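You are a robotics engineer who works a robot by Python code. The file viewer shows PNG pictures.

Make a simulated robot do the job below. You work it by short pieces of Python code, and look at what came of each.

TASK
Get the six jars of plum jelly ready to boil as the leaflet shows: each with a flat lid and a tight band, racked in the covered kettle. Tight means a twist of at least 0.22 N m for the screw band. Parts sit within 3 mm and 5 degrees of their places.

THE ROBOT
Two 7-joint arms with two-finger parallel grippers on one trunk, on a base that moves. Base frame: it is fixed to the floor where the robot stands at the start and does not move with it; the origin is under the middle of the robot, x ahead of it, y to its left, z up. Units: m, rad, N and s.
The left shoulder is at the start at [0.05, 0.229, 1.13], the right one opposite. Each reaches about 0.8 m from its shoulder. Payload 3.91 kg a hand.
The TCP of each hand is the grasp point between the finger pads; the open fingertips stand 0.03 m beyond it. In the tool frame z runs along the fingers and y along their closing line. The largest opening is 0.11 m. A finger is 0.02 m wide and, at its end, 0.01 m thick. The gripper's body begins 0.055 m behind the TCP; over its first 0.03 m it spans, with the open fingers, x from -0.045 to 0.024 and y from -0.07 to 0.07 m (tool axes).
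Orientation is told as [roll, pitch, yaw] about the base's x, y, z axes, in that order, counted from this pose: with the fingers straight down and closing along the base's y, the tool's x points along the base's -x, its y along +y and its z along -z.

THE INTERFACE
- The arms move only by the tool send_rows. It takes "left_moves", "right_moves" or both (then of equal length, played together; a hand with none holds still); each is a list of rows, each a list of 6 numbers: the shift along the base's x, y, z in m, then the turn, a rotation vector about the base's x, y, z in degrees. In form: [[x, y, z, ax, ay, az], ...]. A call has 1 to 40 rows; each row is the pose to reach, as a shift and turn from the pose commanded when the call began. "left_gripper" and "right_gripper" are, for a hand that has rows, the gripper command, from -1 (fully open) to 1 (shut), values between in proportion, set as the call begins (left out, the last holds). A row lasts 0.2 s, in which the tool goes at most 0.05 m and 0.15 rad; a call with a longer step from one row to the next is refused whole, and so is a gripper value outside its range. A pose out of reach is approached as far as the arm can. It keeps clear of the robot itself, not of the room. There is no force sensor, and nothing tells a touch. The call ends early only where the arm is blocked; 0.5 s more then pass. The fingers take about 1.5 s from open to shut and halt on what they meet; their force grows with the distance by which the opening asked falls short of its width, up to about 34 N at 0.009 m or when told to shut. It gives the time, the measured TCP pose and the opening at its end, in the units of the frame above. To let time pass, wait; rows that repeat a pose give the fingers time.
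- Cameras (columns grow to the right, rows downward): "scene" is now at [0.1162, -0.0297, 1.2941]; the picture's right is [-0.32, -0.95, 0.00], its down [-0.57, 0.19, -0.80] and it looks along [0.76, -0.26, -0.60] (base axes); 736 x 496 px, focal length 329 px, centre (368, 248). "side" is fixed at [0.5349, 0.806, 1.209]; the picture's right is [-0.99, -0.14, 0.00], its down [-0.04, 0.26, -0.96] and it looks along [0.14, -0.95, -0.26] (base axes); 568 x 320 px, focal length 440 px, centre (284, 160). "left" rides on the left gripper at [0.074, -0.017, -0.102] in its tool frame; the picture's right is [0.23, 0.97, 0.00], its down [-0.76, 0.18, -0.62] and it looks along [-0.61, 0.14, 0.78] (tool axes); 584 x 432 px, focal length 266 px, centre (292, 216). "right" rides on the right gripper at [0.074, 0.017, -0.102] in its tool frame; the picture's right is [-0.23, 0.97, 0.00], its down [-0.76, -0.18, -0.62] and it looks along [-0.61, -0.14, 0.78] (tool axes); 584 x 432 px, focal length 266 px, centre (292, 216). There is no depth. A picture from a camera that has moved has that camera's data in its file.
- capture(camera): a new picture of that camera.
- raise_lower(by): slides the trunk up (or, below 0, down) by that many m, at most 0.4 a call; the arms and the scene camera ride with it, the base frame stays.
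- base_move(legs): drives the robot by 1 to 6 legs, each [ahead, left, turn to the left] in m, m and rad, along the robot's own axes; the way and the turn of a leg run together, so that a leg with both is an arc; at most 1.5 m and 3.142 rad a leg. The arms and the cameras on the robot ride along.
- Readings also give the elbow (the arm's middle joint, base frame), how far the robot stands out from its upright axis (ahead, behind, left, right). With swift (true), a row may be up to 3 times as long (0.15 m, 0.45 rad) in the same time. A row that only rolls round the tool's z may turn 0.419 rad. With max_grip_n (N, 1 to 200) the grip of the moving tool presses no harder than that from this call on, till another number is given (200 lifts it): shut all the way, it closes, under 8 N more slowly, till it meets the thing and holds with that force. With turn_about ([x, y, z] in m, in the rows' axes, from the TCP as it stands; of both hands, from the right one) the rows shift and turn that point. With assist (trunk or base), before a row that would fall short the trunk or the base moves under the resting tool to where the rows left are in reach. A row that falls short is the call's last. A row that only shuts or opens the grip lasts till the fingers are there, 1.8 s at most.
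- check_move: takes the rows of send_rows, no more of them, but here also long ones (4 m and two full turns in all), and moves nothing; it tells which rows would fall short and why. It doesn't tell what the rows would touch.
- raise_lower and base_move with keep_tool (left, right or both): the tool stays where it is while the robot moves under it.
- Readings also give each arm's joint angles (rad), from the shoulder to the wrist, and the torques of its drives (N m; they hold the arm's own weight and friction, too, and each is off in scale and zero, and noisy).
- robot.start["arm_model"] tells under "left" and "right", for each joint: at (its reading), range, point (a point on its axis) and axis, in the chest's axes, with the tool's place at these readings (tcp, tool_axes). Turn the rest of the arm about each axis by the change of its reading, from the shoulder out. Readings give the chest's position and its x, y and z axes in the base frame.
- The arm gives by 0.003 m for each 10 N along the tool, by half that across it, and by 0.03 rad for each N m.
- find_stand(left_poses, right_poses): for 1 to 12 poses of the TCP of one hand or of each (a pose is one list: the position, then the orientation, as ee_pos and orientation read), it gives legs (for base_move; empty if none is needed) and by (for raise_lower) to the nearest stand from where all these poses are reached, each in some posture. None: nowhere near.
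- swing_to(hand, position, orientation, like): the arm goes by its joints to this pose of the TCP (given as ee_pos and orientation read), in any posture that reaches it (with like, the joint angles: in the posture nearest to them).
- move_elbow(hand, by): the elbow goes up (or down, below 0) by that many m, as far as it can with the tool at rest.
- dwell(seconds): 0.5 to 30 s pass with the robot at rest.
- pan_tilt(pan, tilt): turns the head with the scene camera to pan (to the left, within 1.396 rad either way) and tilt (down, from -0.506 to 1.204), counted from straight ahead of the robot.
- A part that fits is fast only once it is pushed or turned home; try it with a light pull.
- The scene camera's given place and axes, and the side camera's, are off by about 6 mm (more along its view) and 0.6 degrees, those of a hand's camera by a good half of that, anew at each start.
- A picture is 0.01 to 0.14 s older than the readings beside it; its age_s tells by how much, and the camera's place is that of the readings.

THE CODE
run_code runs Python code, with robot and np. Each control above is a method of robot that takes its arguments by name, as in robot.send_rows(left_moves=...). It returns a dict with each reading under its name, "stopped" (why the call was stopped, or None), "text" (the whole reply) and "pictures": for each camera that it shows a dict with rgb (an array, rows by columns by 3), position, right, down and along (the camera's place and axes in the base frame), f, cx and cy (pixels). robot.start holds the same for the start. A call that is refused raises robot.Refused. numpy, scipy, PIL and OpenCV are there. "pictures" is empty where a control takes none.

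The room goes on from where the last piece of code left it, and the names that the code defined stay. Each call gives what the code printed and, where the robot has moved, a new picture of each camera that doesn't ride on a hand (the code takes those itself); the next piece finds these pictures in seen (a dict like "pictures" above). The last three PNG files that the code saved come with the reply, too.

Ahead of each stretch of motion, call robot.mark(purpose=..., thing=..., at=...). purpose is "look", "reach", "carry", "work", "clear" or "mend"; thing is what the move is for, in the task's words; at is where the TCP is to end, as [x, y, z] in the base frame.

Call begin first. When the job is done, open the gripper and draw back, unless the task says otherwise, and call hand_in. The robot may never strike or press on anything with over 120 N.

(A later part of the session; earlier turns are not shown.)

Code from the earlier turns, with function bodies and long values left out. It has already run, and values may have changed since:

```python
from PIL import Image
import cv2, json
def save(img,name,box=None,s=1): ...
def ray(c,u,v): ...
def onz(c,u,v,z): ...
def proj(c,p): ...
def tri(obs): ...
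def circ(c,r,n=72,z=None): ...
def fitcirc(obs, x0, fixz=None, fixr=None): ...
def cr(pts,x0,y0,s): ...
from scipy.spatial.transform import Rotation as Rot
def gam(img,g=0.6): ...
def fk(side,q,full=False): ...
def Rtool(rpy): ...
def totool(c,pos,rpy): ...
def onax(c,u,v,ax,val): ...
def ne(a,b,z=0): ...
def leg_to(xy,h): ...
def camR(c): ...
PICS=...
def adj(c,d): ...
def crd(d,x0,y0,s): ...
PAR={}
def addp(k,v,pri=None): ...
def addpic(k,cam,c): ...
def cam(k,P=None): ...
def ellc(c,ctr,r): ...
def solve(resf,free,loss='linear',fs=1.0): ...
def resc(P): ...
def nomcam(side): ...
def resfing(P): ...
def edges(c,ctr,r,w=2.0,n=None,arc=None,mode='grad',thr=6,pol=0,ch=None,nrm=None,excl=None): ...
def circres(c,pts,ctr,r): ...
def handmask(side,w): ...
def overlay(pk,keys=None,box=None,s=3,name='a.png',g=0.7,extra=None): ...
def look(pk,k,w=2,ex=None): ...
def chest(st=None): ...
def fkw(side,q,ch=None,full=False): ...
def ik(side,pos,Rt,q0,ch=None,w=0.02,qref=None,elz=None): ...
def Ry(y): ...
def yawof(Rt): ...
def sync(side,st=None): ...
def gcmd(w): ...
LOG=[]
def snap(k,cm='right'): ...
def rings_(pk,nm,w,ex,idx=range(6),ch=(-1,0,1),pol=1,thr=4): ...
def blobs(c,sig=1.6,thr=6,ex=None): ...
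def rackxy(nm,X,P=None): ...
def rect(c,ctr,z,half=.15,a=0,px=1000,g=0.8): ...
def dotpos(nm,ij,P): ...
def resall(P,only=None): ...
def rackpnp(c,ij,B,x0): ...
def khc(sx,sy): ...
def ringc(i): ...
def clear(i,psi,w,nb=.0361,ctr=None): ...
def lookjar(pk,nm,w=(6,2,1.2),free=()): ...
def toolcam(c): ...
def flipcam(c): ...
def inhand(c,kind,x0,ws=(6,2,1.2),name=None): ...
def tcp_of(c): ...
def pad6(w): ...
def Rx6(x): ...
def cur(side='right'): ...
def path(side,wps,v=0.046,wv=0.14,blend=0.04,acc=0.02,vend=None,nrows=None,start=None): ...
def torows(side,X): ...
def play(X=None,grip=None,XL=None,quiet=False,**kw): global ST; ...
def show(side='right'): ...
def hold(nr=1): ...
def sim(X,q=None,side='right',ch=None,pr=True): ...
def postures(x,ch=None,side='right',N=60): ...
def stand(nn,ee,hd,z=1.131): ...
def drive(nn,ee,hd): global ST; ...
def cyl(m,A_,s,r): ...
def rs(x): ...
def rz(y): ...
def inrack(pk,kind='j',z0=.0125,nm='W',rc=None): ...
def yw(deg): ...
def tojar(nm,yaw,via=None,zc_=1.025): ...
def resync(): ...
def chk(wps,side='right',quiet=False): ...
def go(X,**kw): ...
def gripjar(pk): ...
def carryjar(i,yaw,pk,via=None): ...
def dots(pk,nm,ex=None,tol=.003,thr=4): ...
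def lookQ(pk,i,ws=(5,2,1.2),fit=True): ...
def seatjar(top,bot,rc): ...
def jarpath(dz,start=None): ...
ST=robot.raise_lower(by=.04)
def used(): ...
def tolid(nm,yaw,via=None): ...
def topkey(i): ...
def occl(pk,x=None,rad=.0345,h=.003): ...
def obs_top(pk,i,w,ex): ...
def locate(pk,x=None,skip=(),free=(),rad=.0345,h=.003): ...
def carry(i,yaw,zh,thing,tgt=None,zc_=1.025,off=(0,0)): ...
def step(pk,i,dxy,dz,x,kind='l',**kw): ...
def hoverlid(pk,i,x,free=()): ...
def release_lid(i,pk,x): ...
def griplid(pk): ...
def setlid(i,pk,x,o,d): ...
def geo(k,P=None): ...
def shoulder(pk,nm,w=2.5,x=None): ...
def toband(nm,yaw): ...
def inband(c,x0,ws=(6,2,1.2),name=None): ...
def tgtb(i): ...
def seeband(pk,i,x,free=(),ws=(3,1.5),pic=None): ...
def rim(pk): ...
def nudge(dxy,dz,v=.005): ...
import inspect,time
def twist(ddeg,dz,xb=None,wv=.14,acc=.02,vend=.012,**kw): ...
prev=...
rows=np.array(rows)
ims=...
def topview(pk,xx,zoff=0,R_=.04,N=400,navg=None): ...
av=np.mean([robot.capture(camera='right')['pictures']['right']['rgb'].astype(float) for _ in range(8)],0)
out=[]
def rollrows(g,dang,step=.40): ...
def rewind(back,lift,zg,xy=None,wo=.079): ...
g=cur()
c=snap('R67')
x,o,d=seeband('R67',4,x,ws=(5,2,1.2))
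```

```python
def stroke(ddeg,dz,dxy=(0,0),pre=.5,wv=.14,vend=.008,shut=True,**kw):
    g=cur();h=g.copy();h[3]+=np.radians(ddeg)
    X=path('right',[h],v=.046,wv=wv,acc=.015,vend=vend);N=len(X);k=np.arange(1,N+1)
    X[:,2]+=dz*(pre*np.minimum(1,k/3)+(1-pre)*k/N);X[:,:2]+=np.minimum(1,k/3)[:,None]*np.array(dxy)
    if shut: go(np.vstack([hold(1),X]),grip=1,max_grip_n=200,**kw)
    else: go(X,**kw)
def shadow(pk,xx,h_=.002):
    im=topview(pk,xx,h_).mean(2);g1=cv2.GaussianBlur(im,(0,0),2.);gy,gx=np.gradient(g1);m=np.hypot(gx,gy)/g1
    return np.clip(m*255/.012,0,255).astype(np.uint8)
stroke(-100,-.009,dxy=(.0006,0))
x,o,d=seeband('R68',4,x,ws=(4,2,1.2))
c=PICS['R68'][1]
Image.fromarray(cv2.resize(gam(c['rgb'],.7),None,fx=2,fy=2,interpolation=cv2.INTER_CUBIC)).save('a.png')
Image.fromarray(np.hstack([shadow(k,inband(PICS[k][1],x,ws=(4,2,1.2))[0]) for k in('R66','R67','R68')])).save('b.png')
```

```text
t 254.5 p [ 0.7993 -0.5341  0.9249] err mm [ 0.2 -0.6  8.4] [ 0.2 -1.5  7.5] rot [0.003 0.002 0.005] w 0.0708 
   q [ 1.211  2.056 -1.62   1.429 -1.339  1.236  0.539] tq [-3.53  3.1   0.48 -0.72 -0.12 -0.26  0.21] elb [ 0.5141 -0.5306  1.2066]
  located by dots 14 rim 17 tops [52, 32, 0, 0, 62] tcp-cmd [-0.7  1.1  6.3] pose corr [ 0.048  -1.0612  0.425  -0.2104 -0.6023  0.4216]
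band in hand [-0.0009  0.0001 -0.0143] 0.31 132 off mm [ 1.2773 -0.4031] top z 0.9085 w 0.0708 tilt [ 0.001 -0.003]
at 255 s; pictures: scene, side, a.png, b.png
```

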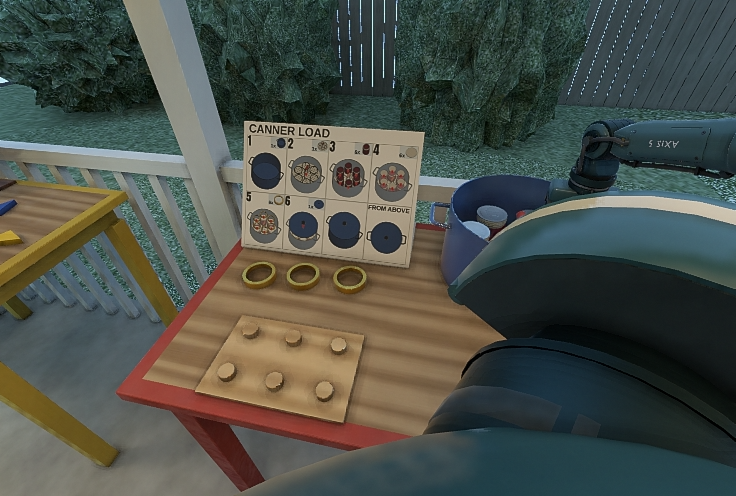

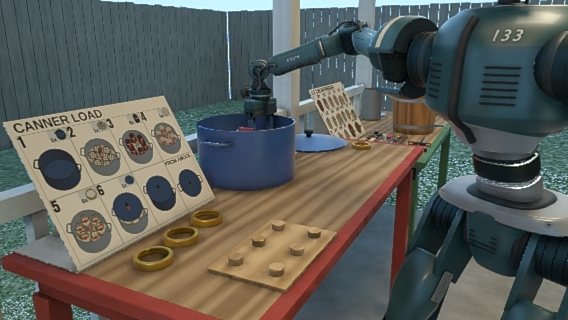

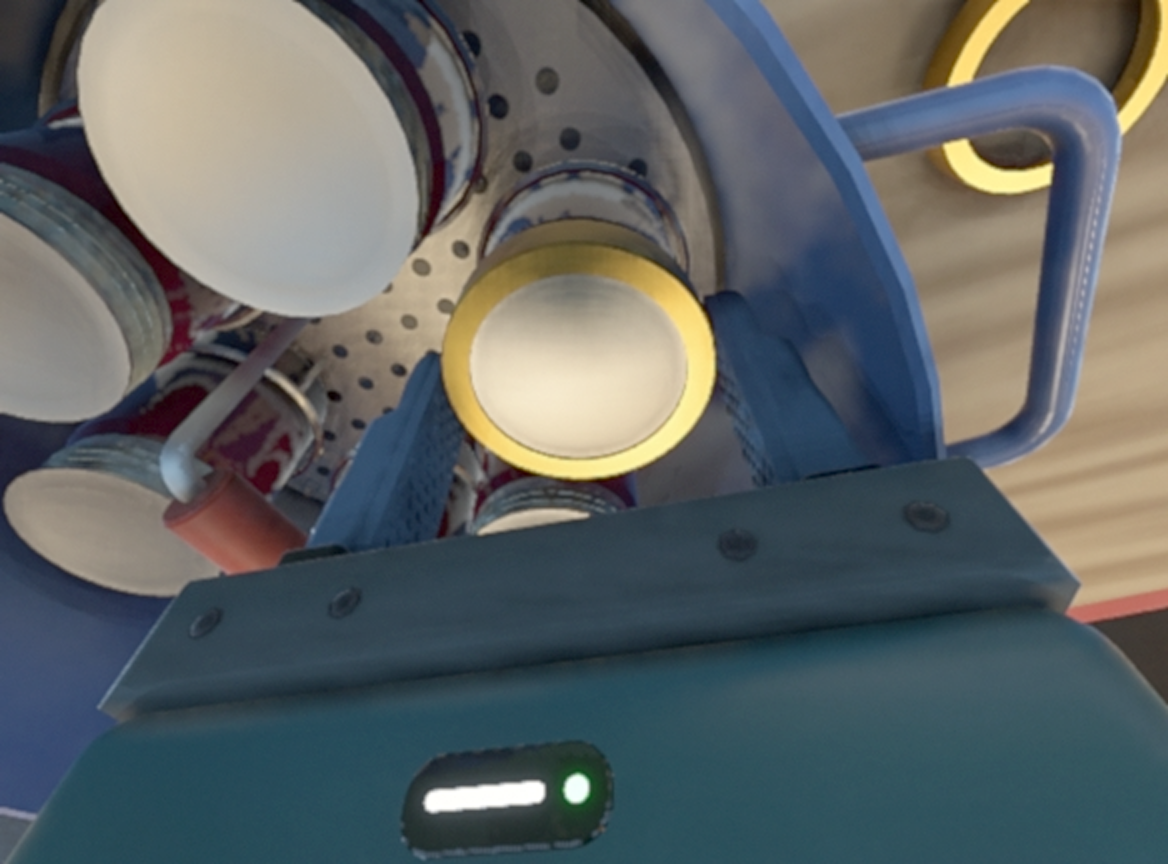

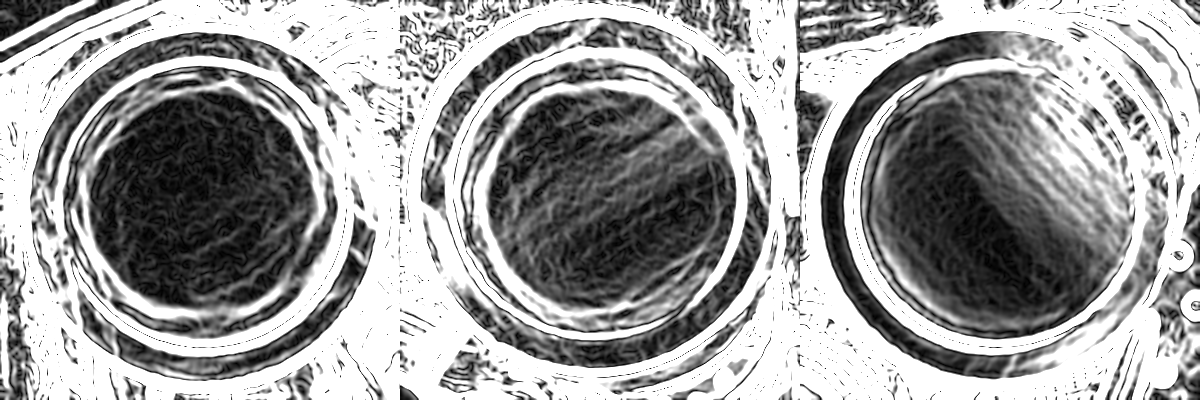

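```python
r=robot.capture(camera='right');print(r.keys())
print([robot.capture(camera='side').get('right_joint torques') for _ in range(6)])
```

```text
dict_keys(['stopped', 'text', 'taken', 'pictures'])
[None, None, None, None, None, None]
at 255 s; pictures: none, as the robot has not moved
```

```python
stroke(-30,-.001,shut=False,wv=.1)
x,o,d=seeband('R69',4,x,ws=(3,1.5))
c=PICS['R69'][1]
Image.fromarray(cv2.resize(gam(c['rgb'],.7),None,fx=2,fy=2,interpolation=cv2.INTER_CUBIC)).save('a.png')
Image.fromarray(np.hstack([shadow(k,inband(PICS[k][1],x,ws=(4,2,1.2))[0]) for k in('R68','R69')])).save('b.png')
```

```text
t 256.6 p [ 0.7997 -0.5338  0.9245] err mm [ 0.6 -0.3  9. ] [ 0.9 -0.   6.6] rot [ 0.001 -0.004  0.01 ] w 0.0708 
   q [ 1.206  2.054 -1.623  1.433 -1.34   1.225  1.059] tq [-3.36  2.03 -0.13 -1.09  0.02 -0.27  0.23] elb [ 0.5134 -0.5312  1.2104]
  located by dots 5 rim 0 tops [61, 0, 0, 0, 111] tcp-cmd [-0.4 -1.1  9. ] pose corr [ 0.0878  0.038  -1.2682 -0.3117  1.0613 -1.4113]
band in hand [-0.001   0.0003 -0.0142] 0.23 137 off mm [ 1.2698 -3.0296] top z 0.9103 w 0.0708 tilt [-0.005  0.003]
at 257 s; pictures: scene, side, a.png, b.png
```

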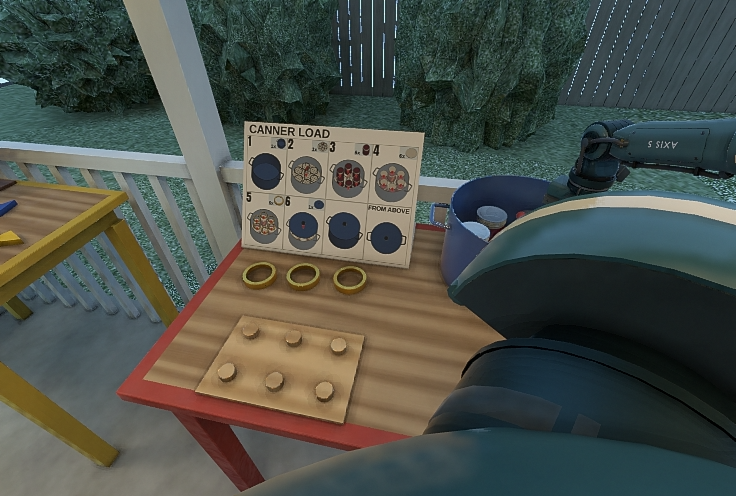

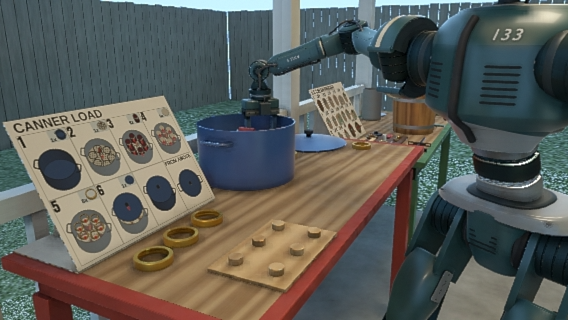

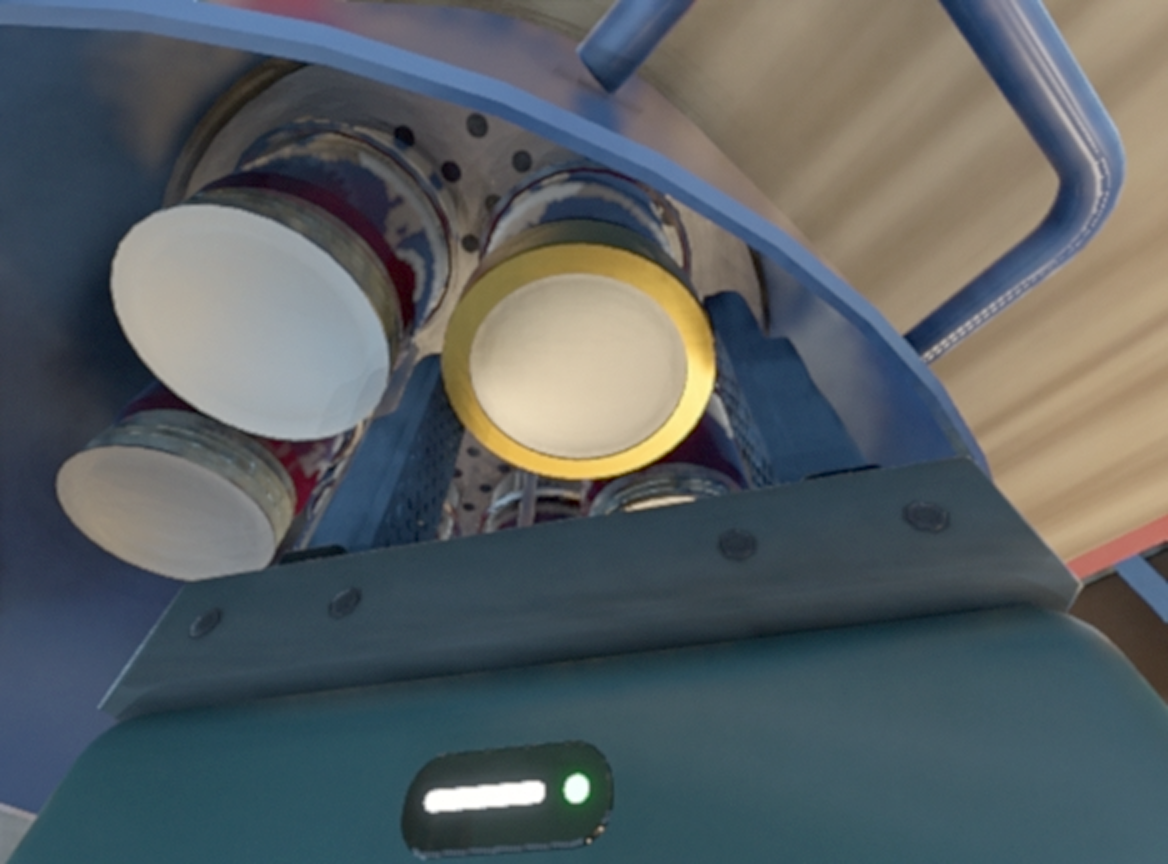

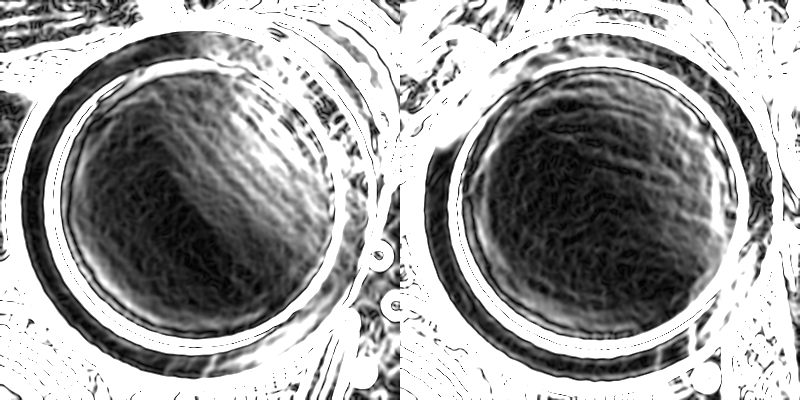

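```python
stroke(-15,-.004,shut=False,wv=.08,pre=1)
c=snap('R70');x=inband(c,x,ws=(3,1.5))[0];print(x)
for k in range(2):
    r=robot.dwell(seconds=.5);print(r['t'],r['right_joint torques'],r['right_orientation'],r['right_ee_pos'],r['right_joint angles'])
```

```text
t 258.3 p [ 0.8005 -0.5337  0.9253] err mm [ 1.4 -0.2 13.8] [ 0.6  1.  10.2] rot [-0.005 -0.005  0.011] w 0.0708 
   q [ 1.171  2.049 -1.613  1.426 -1.321  1.208  1.318] tq [-3.95  1.11 -1.9   0.27  0.19 -0.21  0.28] elb [ 0.5199 -0.5262  1.2137]
[-0.001   0.0003 -0.0141]
258.8 [-3.79, 0.65, -2.18, 0.2, 0.16, -0.26, 0.27] [-0.004, 0.006, 1.87] [0.8005, -0.5337, 0.9253] [1.171, 2.049, -1.611, 1.428, -1.321, 1.208, 1.319]
259.3 [-3.76, 0.63, -2.08, 0.09, 0.15, -0.26, 0.25] [-0.004, 0.006, 1.868] [0.8005, -0.5337, 0.9253] [1.171, 2.049, -1.611, 1.428, -1.321, 1.208, 1.319]
at 259 s; pictures: scene, side
```

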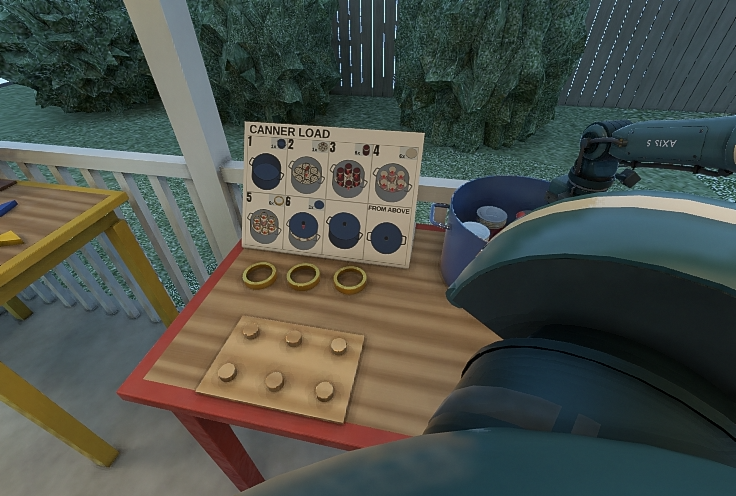

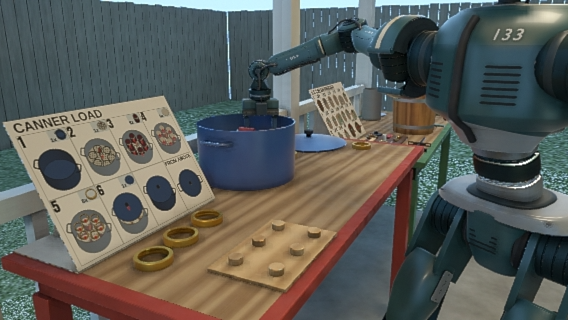

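```python
def wrench(s_,ref):
    q=np.array(s_['right_joint angles']);T,Ro,pts,axs=fkw('right',q,full=True)
    J=np.array([np.r_[np.cross(a,T-p_),a] for p_,a in zip(pts,axs)])
    return J,np.array(s_['right_joint torques'])-ref
ref=np.mean([s_['right_joint torques'] for s_,f_ in LOG if s_['t'] in(232.6,233.5,234.2,234.9,250.3)],0);print(ref)
for s_,f_ in LOG[-9:]:
    J,dt=wrench(s_,ref);W=1/np.array([.4,.5,.3,.3,.06,.06,.035])
    F=np.linalg.lstsq((J*W[:,None])[:,[0,1,2,5]],dt*W,rcond=None)[0]
    print(s_['t'],'dz',round((s_['right_ee_pos'][2]-f_['right']['p'][2])*1e3,1),'F',np.round(F,2),'dt',np.round(dt,2))
print(np.round(J,3))
ks=['R3','R12','R20','R33','R44']
ims=[gam(PICS[k][1]['rgb'],.75) for k in('R14','R16','R18','R20','R22','R24')]
Image.fromarray(np.vstack([np.hstack(ims[:3]),np.hstack(ims[3:])])).save('b.png')
```

```text
[-1.74   3.04   5.826 -1.426 -0.05  -0.042  0.062]
234.9 dz -0.6 F [ 0.13  0.21 -0.37  0.02] dt [-0.07  0.19 -0.08  0.16  0.04 -0.04 -0.02]
235.9 dz 3.4 F [ 1.53  1.07 -9.18  0.01] dt [-0.73 -1.57 -2.29  0.41  0.21 -0.31 -0.01]
241.4 dz 3.4 F [ 2.95 -0.06 -8.86 -0.09] dt [-0.5  -0.26 -2.12  0.13  0.06 -0.62  0.07]
244.6 dz 8.4 F [  1.15  -1.56 -15.5   -0.12] dt [-1.37  0.29 -5.29  0.05 -0.07 -0.3   0.08]
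245.8 dz 1.5 F [-0.07 -1.46  1.22 -0.02] dt [ 0.32  3.57 -0.74 -1.07 -0.11 -0.06 -0.02]
250.3 dz -0.3 F [-0.01 -0.17 -0.04 -0.03] dt [-0.29  0.05 -0.01 -0.22 -0.01  0.    0.03]
254.5 dz 8.4 F [  0.75  -1.09 -17.08  -0.17] dt [-1.79  0.06 -5.35  0.71 -0.07 -0.22  0.15]
256.6 dz 9.0 F [  0.92  -0.61 -19.15  -0.2 ] dt [-1.62 -1.01 -5.96  0.34  0.07 -0.23  0.17]
258.3 dz 13.8 F [  0.45   0.21 -25.24  -0.25] dt [-2.21 -1.93 -7.73  1.7   0.24 -0.17  0.22]
[[ 0.184  0.16   0.093  0.658 -0.753  0.   ]
 [-0.211 -0.424  0.185 -0.293 -0.256 -0.921]
 [ 0.284  0.133  0.284  0.265 -0.948  0.179]
 [-0.071  0.353 -0.077  0.332  0.264  0.906]
 [-0.008  0.177 -0.     0.934  0.042 -0.354]
 [-0.19  -0.009 -0.    -0.045  0.999 -0.002]
 [ 0.    -0.     0.     0.001 -0.002 -1.   ]]
at 259 s; pictures: b.png
```

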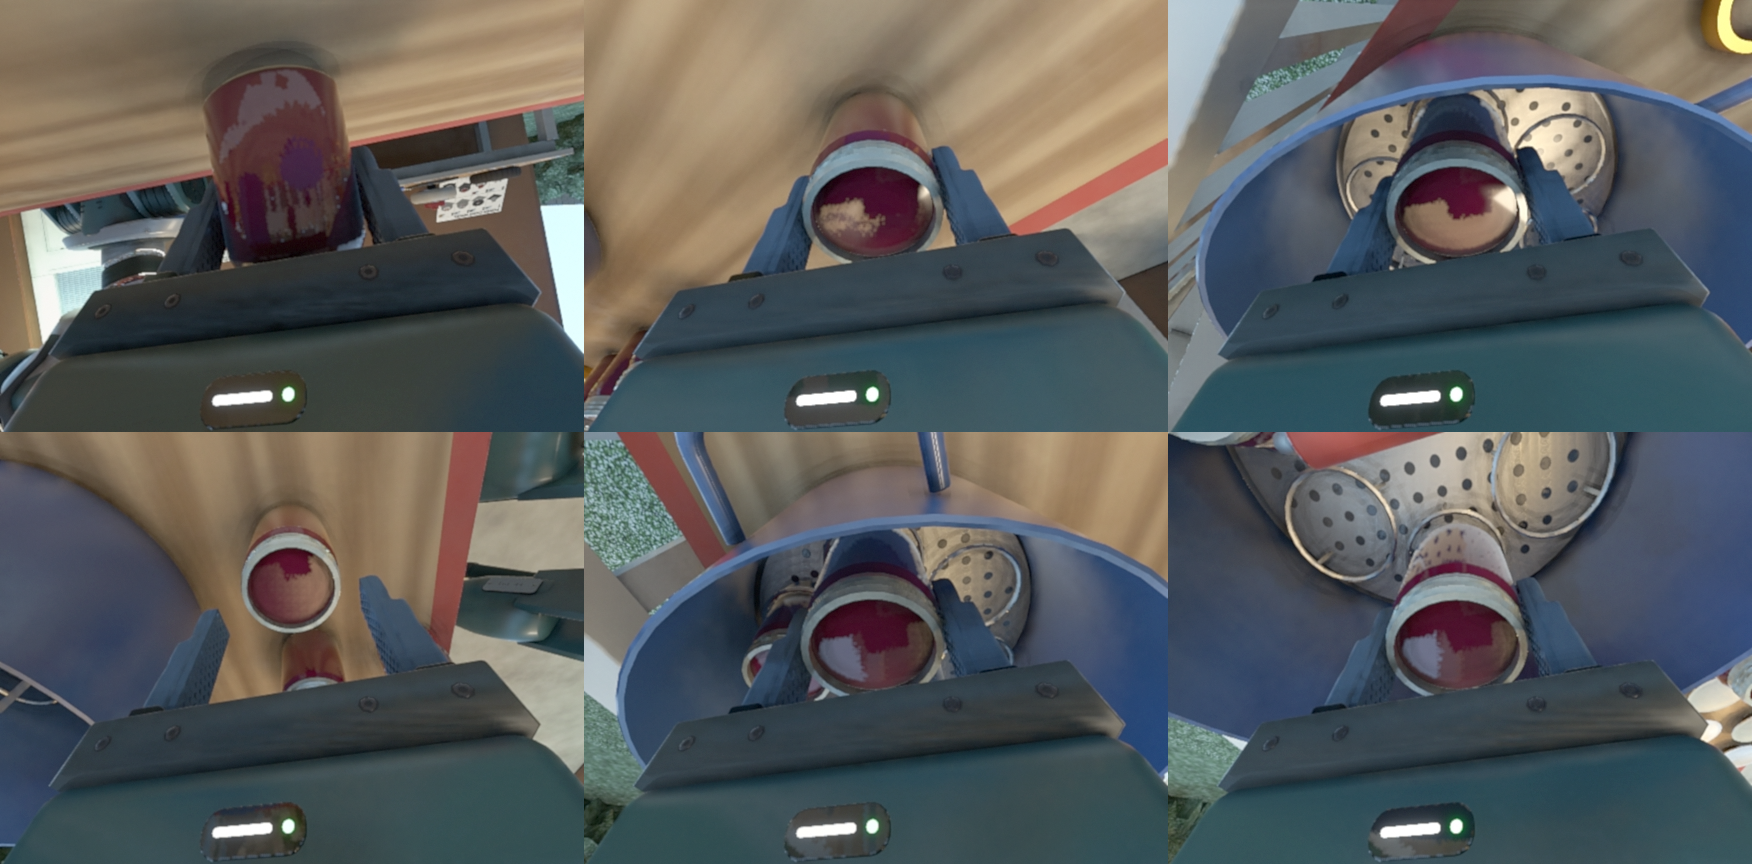

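```python
def force(s_=None,ref_=None):
    s_=s_ or ST;J,dt=wrench(s_,ref if ref_ is None else ref_);W=1/np.array([.4,.5,.3,.3,.06,.06,.035])
    F=np.linalg.lstsq((J*W[:,None])[:,[0,1,2,5]],dt*W,rcond=None)[0];print('   force',np.round(F,2),'tq7 net',round(s_['right_joint torques'][6]-.067,3));return F
stroke(-35,-.007,shut=False,wv=.08,pre=.7);force()
c=snap('R71');x=inband(c,x,ws=(3,1.5))[0];print(x)
Image.fromarray(cv2.resize(gam(c['rgb'],.7),None,fx=2,fy=2,interpolation=cv2.INTER_CUBIC)).save('a.png')
Image.fromarray(np.hstack([shadow(k,inband(PICS[k][1],x,ws=(4,2,1.2))[0]) for k in('R66','R70','R71')])).save('b.png')
```

```text
t 261.9 p [ 0.799  -0.5354  0.9197] err mm [-0.1 -1.9 15.2] [ 0.2 -0.5 14.1] rot [-0.003 -0.014  0.012] w 0.0709 
   q [ 1.159  2.051 -1.625  1.431 -1.312  1.176  1.925] tq [-4.61  0.13 -4.23  0.99  0.4  -0.04  0.33] elb [ 0.52   -0.5262  1.2148]
   force [ -0.25   0.92 -32.32  -0.31] tq7 net 0.263
[-0.0008  0.0002 -0.0111]
at 262 s; pictures: scene, side, a.png, b.png
```

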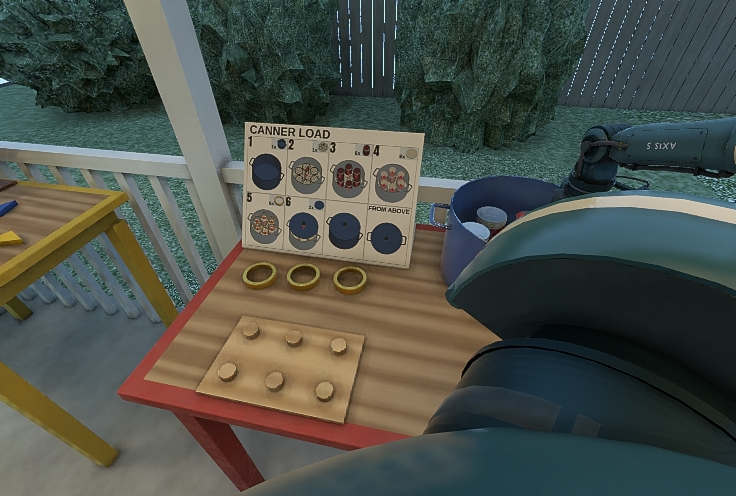

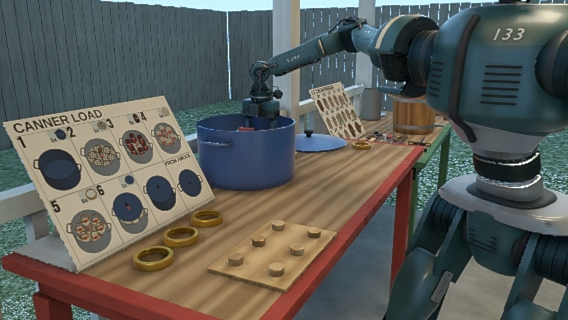

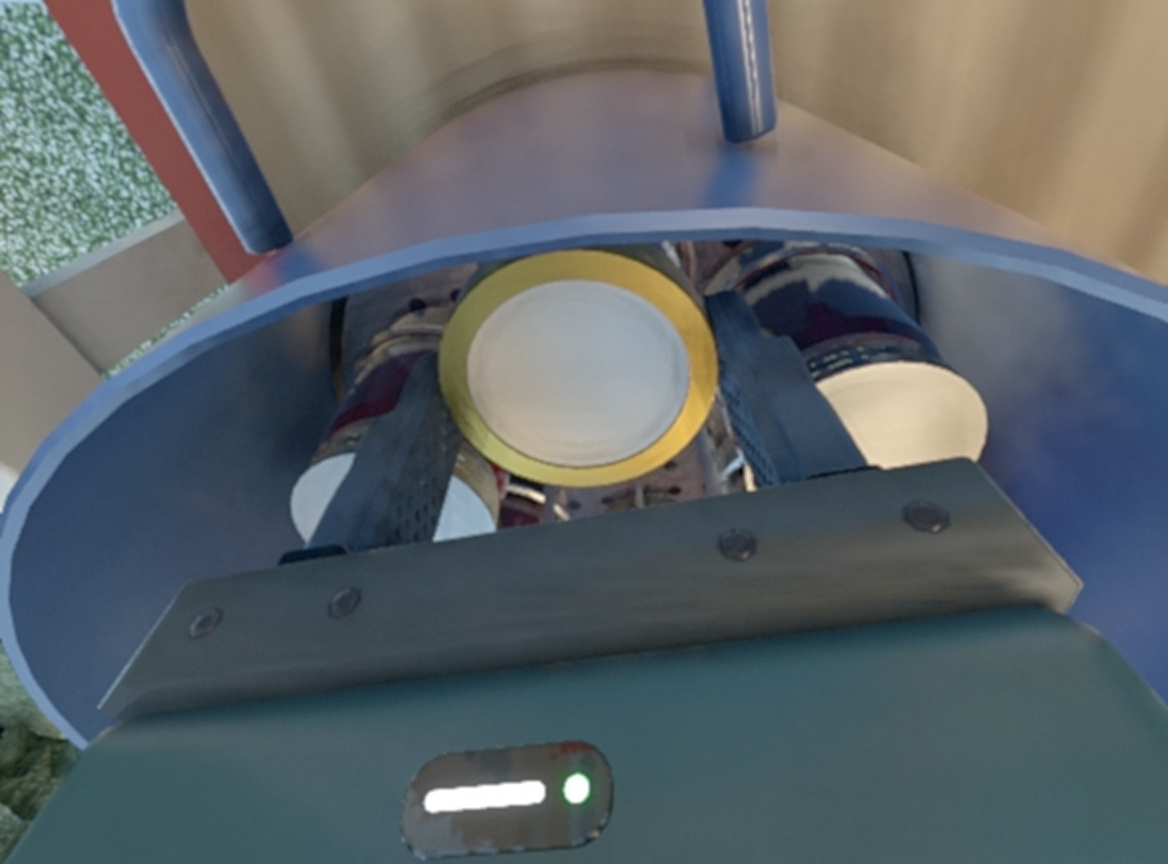

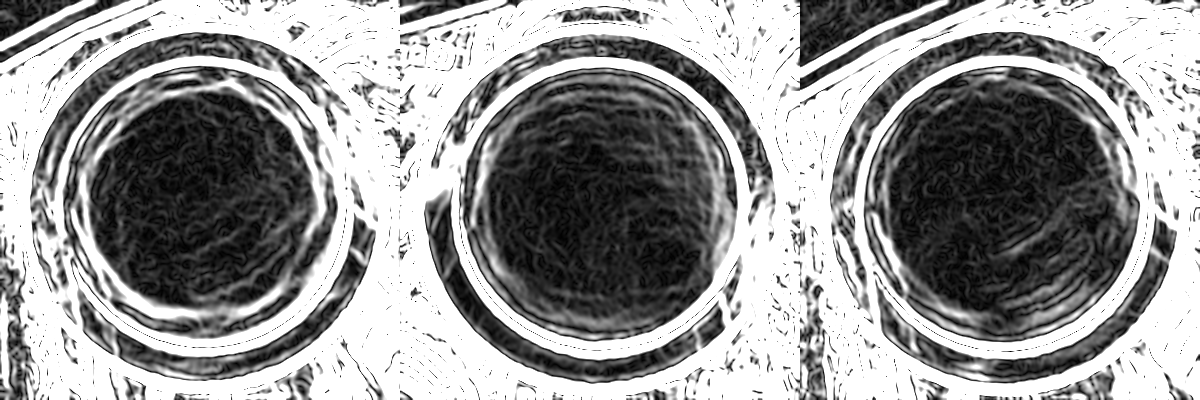

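```python
stroke(-25,.002,shut=False,wv=.08,pre=1);force()
c=snap('R72');x=inband(c,x,ws=(3,1.5))[0];print(x)
Image.fromarray(cv2.resize(gam(c['rgb'],.7),None,fx=2,fy=2,interpolation=cv2.INTER_CUBIC)).save('a.png')
```

```text
t 264.0 p [ 0.7992 -0.5352  0.9194] err mm [ 0.1 -1.7 12.9] [-0.4 -0.1 11.2] rot [-0.003 -0.009  0.007] w 0.0709 
   q [ 1.094  2.046 -1.604  1.428 -1.272  1.152  2.353] tq [-4.29  0.68 -2.93  0.59  0.24 -0.38  0.3 ] elb [ 0.5229 -0.5282  1.2206]
   force [  1.22  -0.06 -28.7   -0.29] tq7 net 0.233
[-0.0008 -0.0001 -0.0106]
at 264 s; pictures: scene, side, a.png
```

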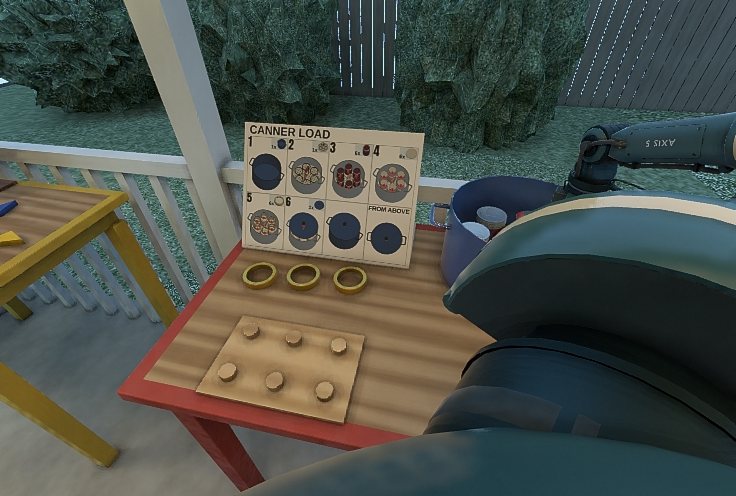

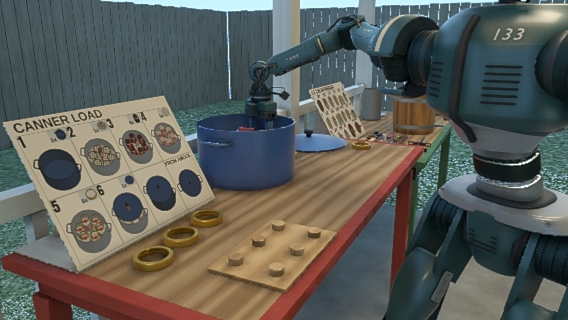

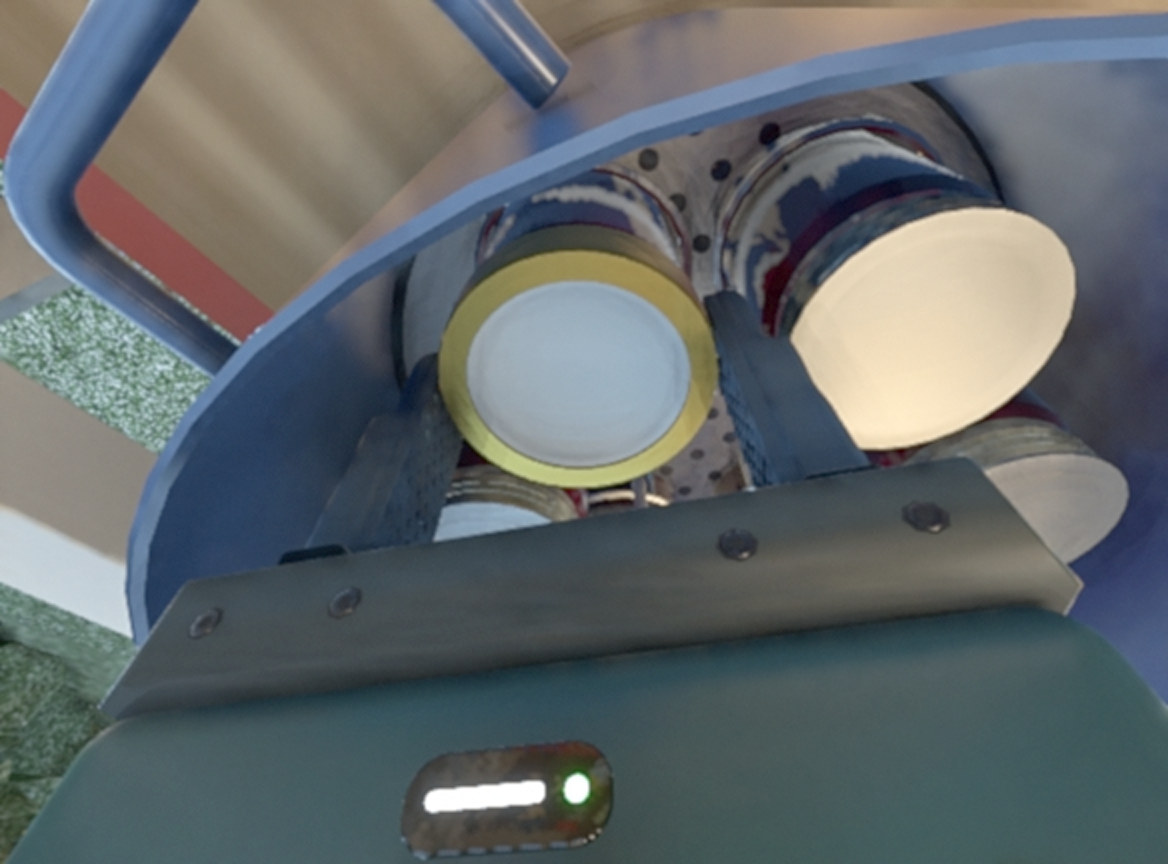

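```python
g=cur();a=g.copy();a[2]=.9195;b=a.copy();b[3]+=np.radians(25)
X1=path('right',[a],v=.006,acc=.006,vend=.006);X2=path('right',[b],v=.046,wv=.14,acc=.02,vend=.02,start=a)
go(np.vstack([X1,X2]));force()
g=cur();g[2]=.9425
go(np.vstack([hold(1),path('right',[g],v=.015,acc=.008,vend=.006)]),grip=gcmd(.078))
x,o,d=seeband('R73',4,np.array([0,0,-.0335]),ws=(6,2,1.2));print(o,ringc(4))
Image.fromarray(cv2.resize(gam(PICS['R73'][1]['rgb'],.7),None,fx=2,fy=2,interpolation=cv2.INTER_CUBIC)).save('a.png')
```

```text
t 266.3 p [ 0.8008 -0.5353  0.9202] err mm [ 1.7 -1.8  0.7] [ 1.5 -1.   0.5] rot [ 0.    -0.003  0.001] w 0.0709 
   q [ 1.119  2.054 -1.6    1.435 -1.288  1.176  1.93 ] tq [-1.28  6.11  4.4  -1.44  0.17  0.02  0.01] elb [ 0.5196 -0.5276  1.2195]
   force [-0.87  0.38 -0.61  0.01] tq7 net -0.057
t 267.9 p [ 0.7995 -0.5341  0.943 ] err mm [ 0.4 -0.6  0.5] [ 0.5 -1.7 -0.3] rot [0.002 0.    0.002] w 0.0777 
   q [ 1.127  2.079 -1.538  1.445 -1.304  1.251  1.936] tq [-1.83  6.44  5.47 -2.38 -0.05  0.02  0.04] elb [ 0.5135 -0.5288  1.219 ]
  located by dots 10 rim 0 tops [0, 0, 0, 50, 24] tcp-cmd [-1.3 -1.9  0.3] pose corr [ 0.1296 -0.9523 -0.6787 -1.5615  0.2993 -0.1445]
band in hand [-0.0014 -0.0004 -0.0326] 0.26 149 off mm [-0.1571 -4.299 ] top z 0.9102 w 0.0777 tilt [ 0.002 -0.   ]
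[ 0.7976 -0.5368  0.9102] [ 0.7972 -0.534 ]
at 268 s; pictures: scene, side, a.png
```

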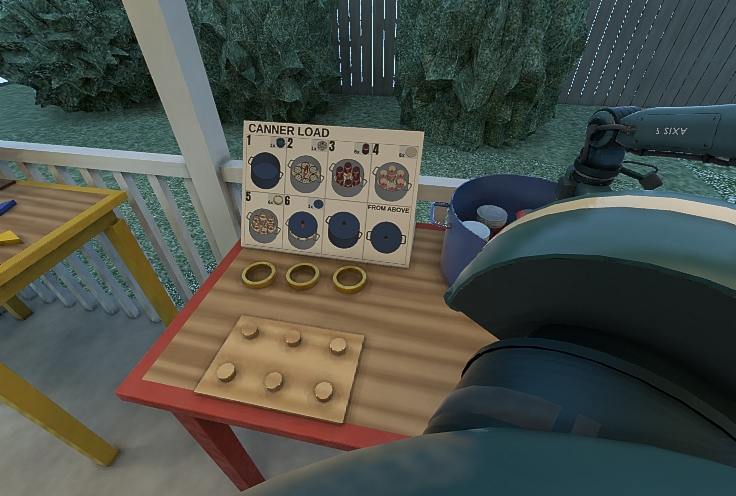

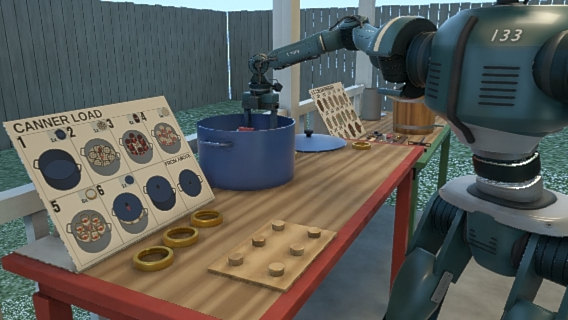

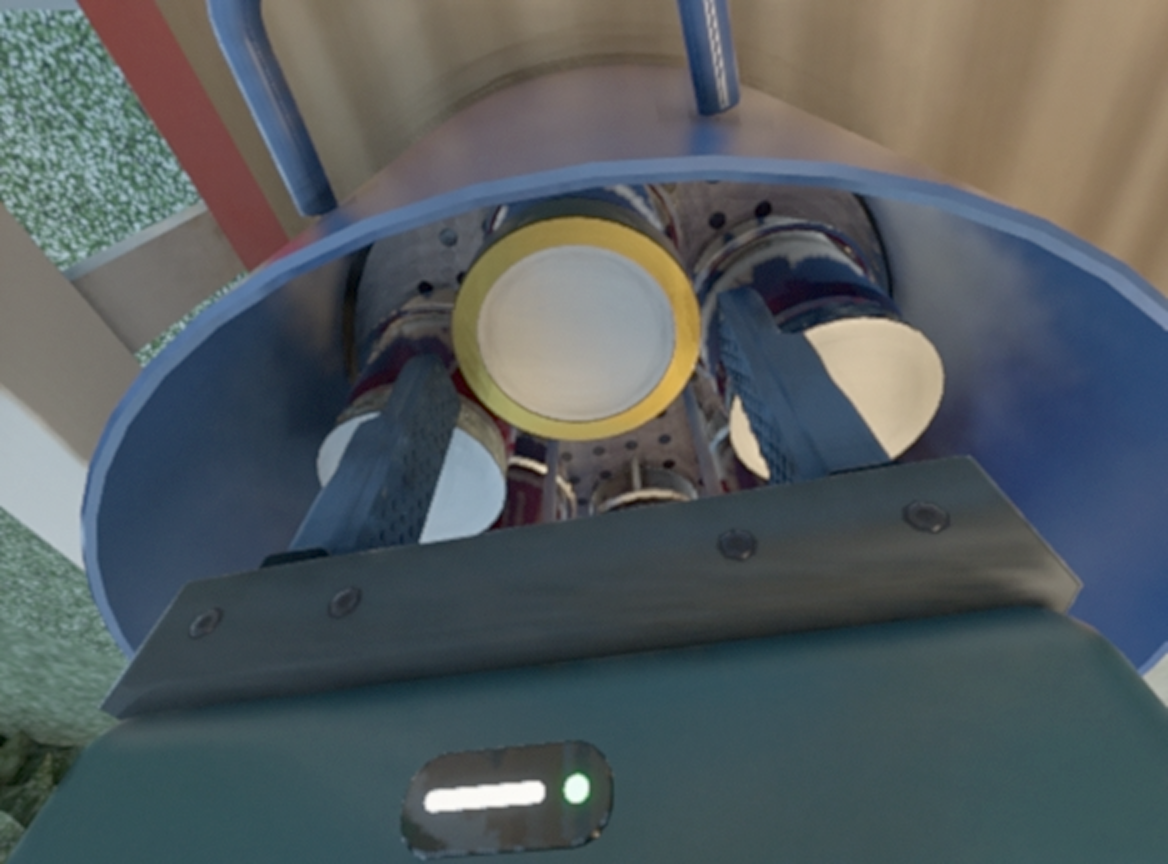

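```python
g=cur();robot.mark(purpose='work',thing='screw band',at=[0.798,-0.5345,0.9385])
g[:2]+=(rz(g[3])@np.r_[x[:2],0])[:2];a=g.copy();a[2]=.9405;b=g.copy();b[2]=.929
go(np.vstack([hold(1),path('right',[a,b],v=.005,acc=.004,vend=.004,blend=.001)]),grip=gcmd(.057));force()
c=snap('R74');print(inband(c,np.array([0,0,-.029]),ws=(4,2,1.2)))
Image.fromarray(cv2.resize(gam(c['rgb'],.7),None,fx=2,fy=2,interpolation=cv2.INTER_CUBIC)).save('a.png')
```

```text
t 269.7 p [ 0.7984 -0.5365  0.9398] err mm [-0.6 -1.6 10.8] [-0.3 -1.6  8.4] rot [ 0.    -0.003  0.001] w 0.0567 
   q [ 1.127  2.072 -1.555  1.435 -1.297  1.234  1.927] tq [-4.06  1.31 -1.84 -0.29  0.07 -0.33  0.12] elb [ 0.5125 -0.5254  1.2209]
   force [  0.97  -0.43 -24.21  -0.1 ] tq7 net 0.053
(array([-0.0002, -0.0004, -0.0297]), 0.25, 104)
at 270 s; pictures: scene, side, a.png
```

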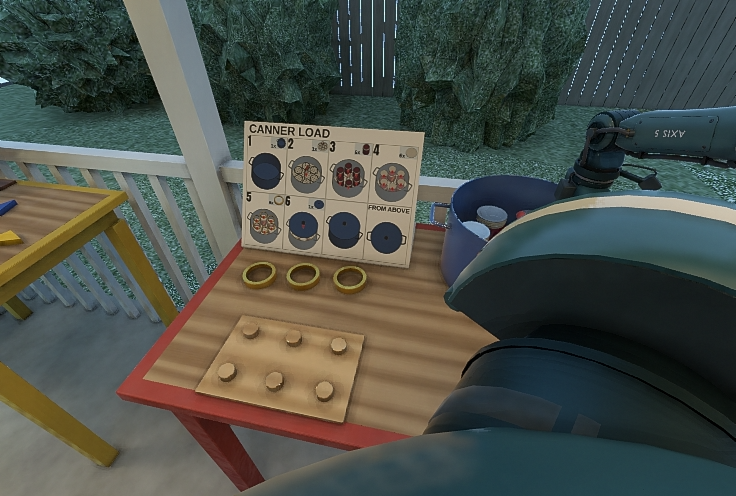

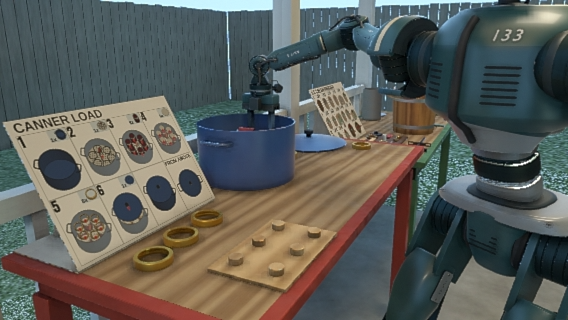

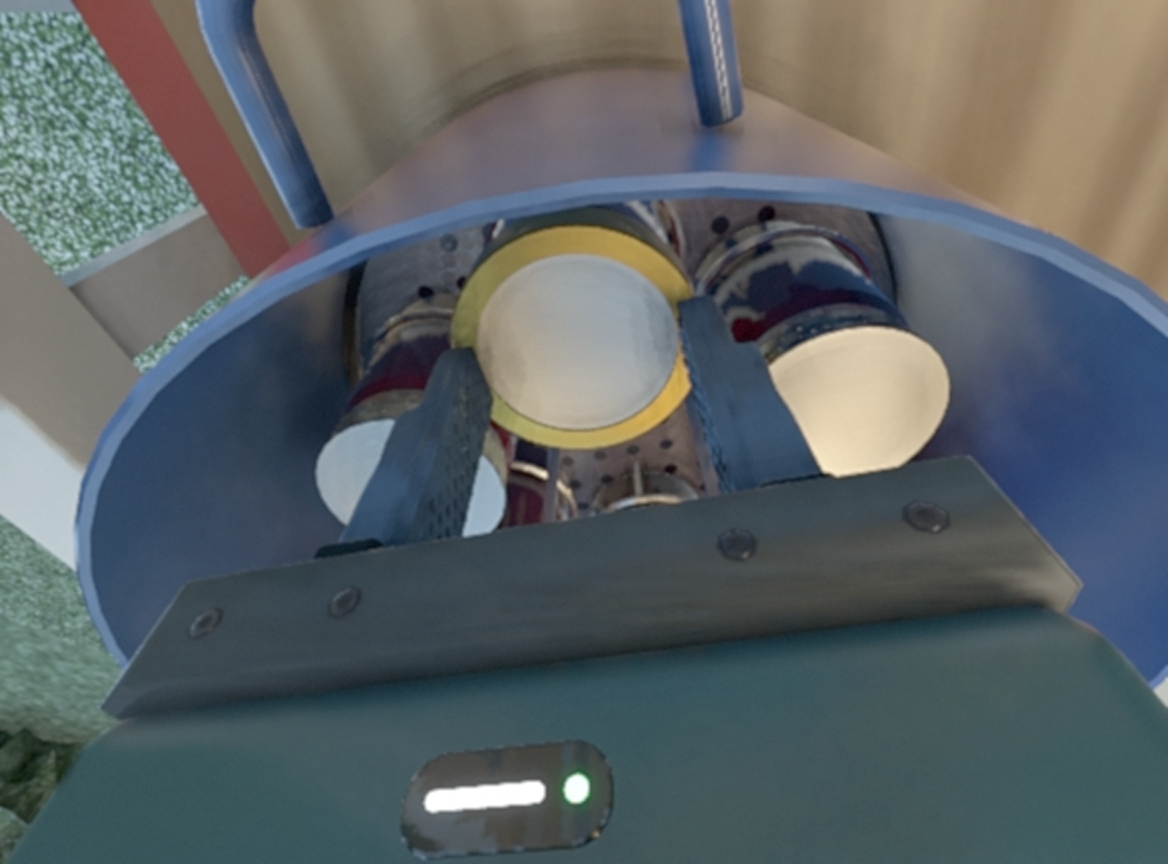

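```python
g=cur();h=g.copy();h[3]-=np.radians(45)
X=path('right',[h],v=.046,wv=.1,acc=.012,vend=.008);N=len(X);k=np.arange(1,N+1)
X[:,2]-=.010*np.minimum(1,k/4);X[:,:2]+=np.clip((k-2)/(N-4),0,1)[:,None]*np.array([-.0008,.002])
go(X);force()
x,o,d=seeband('R75',4,np.array([0,0,-.0295]),ws=(4,2,1.2));print(o,ringc(4))
Image.fromarray(cv2.resize(gam(PICS['R75'][1]['rgb'],.7),None,fx=2,fy=2,interpolation=cv2.INTER_CUBIC)).save('a.png')
```

```text
t 272.5 p [ 0.799  -0.5346  0.9387] err mm [ 0.8 -1.7 19.7] [-0.2 -0.4 15.7] rot [ 0.002 -0.011  0.01 ] w 0.0567 
   q [ 1.075  2.072 -1.546  1.436 -1.262  1.194  2.693] tq [-5.34 -1.55 -6.14  0.9   0.18 -0.58  0.35] elb [ 0.5169 -0.5279  1.2266]
   force [  2.38  -0.56 -39.39  -0.35] tq7 net 0.283
  located by dots 10 rim 0 tops [0, 0, 64, 82, 20] tcp-cmd [-2.  -1.5 19.6] pose corr [ 0.3462 -0.7828 -1.7719 -1.6619  1.8436 -2.7642]
band in hand [-0.0002 -0.0007 -0.0294] 0.17 102 off mm [-1.0821 -2.5501] top z 0.9093 w 0.0567 tilt [-0.011 -0.001]
[ 0.7967 -0.5351  0.9093] [ 0.7972 -0.534 ]
at 273 s; pictures: scene, side, a.png
```

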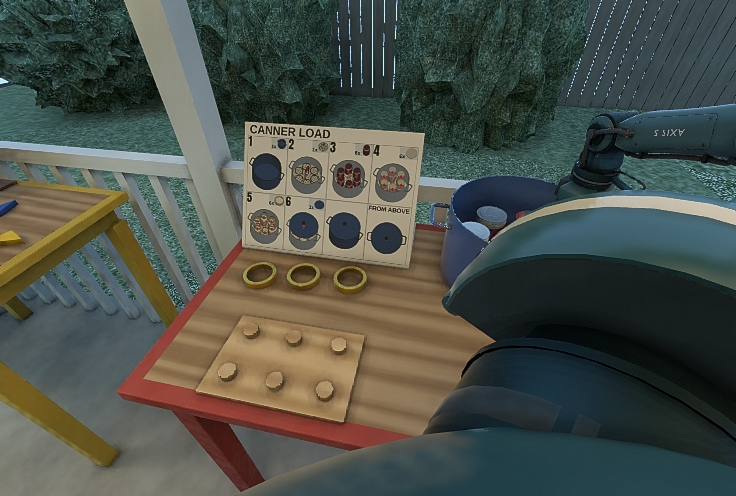

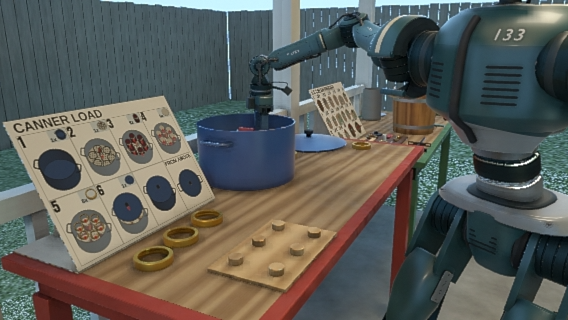

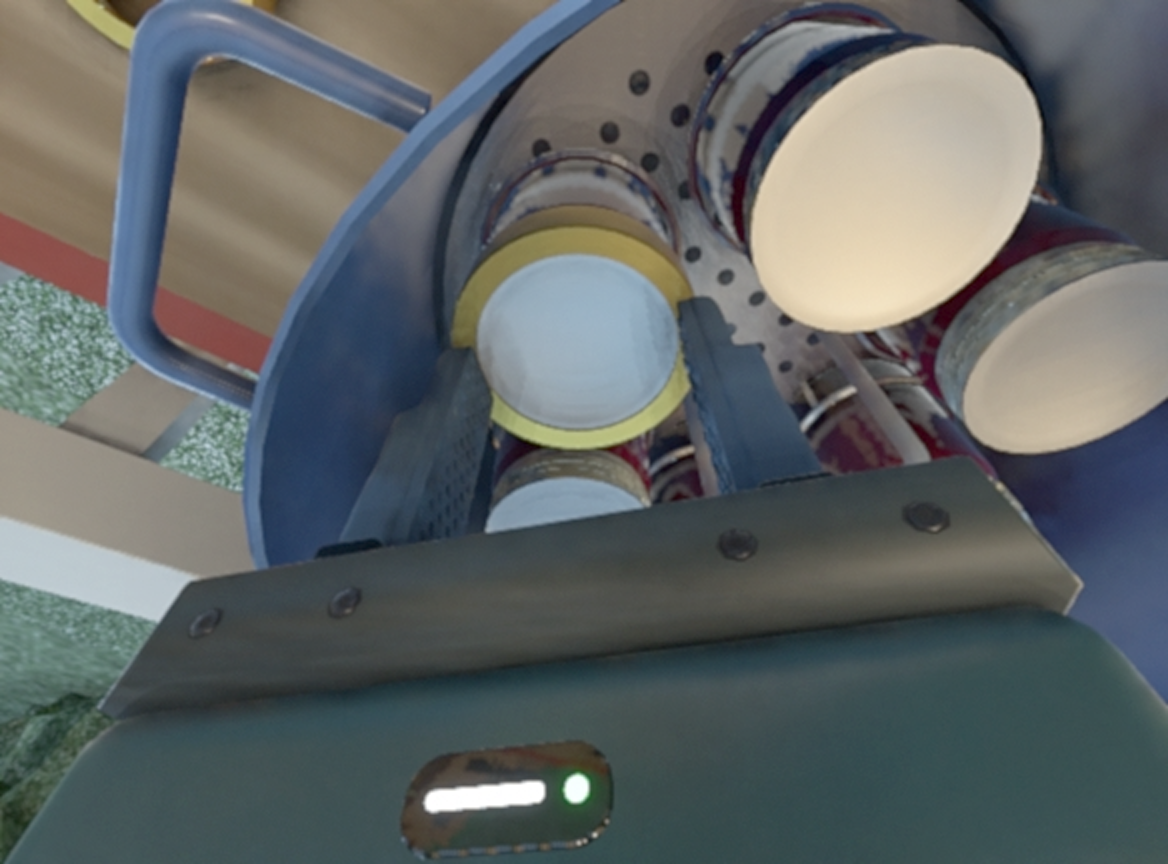

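```python
g=cur();h=g.copy();h[3]-=np.radians(14)
X=path('right',[h],v=.046,wv=.06,acc=.008,vend=.008);N=len(X);k=np.arange(1,N+1);print(N)
X[:,2]-=.007*np.minimum(1,k/2)
go(X);force()
x,o,d=seeband('R76',4,x,ws=(3,1.5));print(o,ringc(4))
```

```text
10
t 274.6 p [ 0.7988 -0.5348  0.9384] err mm [ 0.6 -1.9 26.4] [-1.7 -0.6 22.7] rot [ 0.002 -0.017  0.015] w 0.0567 
   q [ 1.038  2.07  -1.541  1.431 -1.234  1.169  2.922] tq [ -6.82  -5.2  -10.09   2.64   0.03  -0.43   0.48] elb [ 0.5187 -0.5236  1.2327]
   force [  1.84  -1.36 -53.49  -0.47] tq7 net 0.413
  located by dots 14 rim 11 tops [0, 35, 60, 80, 17] tcp-cmd [-1.8 -1.4 25.9] pose corr [-0.9062 -1.0522 -0.287  -0.4371  1.9356 -2.6567]
band in hand [-0.0001 -0.0005 -0.0294] 0.26 106 off mm [-0.9835 -2.2161] top z 0.9085 w 0.0567 tilt [-0.016 -0.004]
[ 0.7968 -0.5347  0.9085] [ 0.7972 -0.534 ]
at 275 s; pictures: scene, side
```

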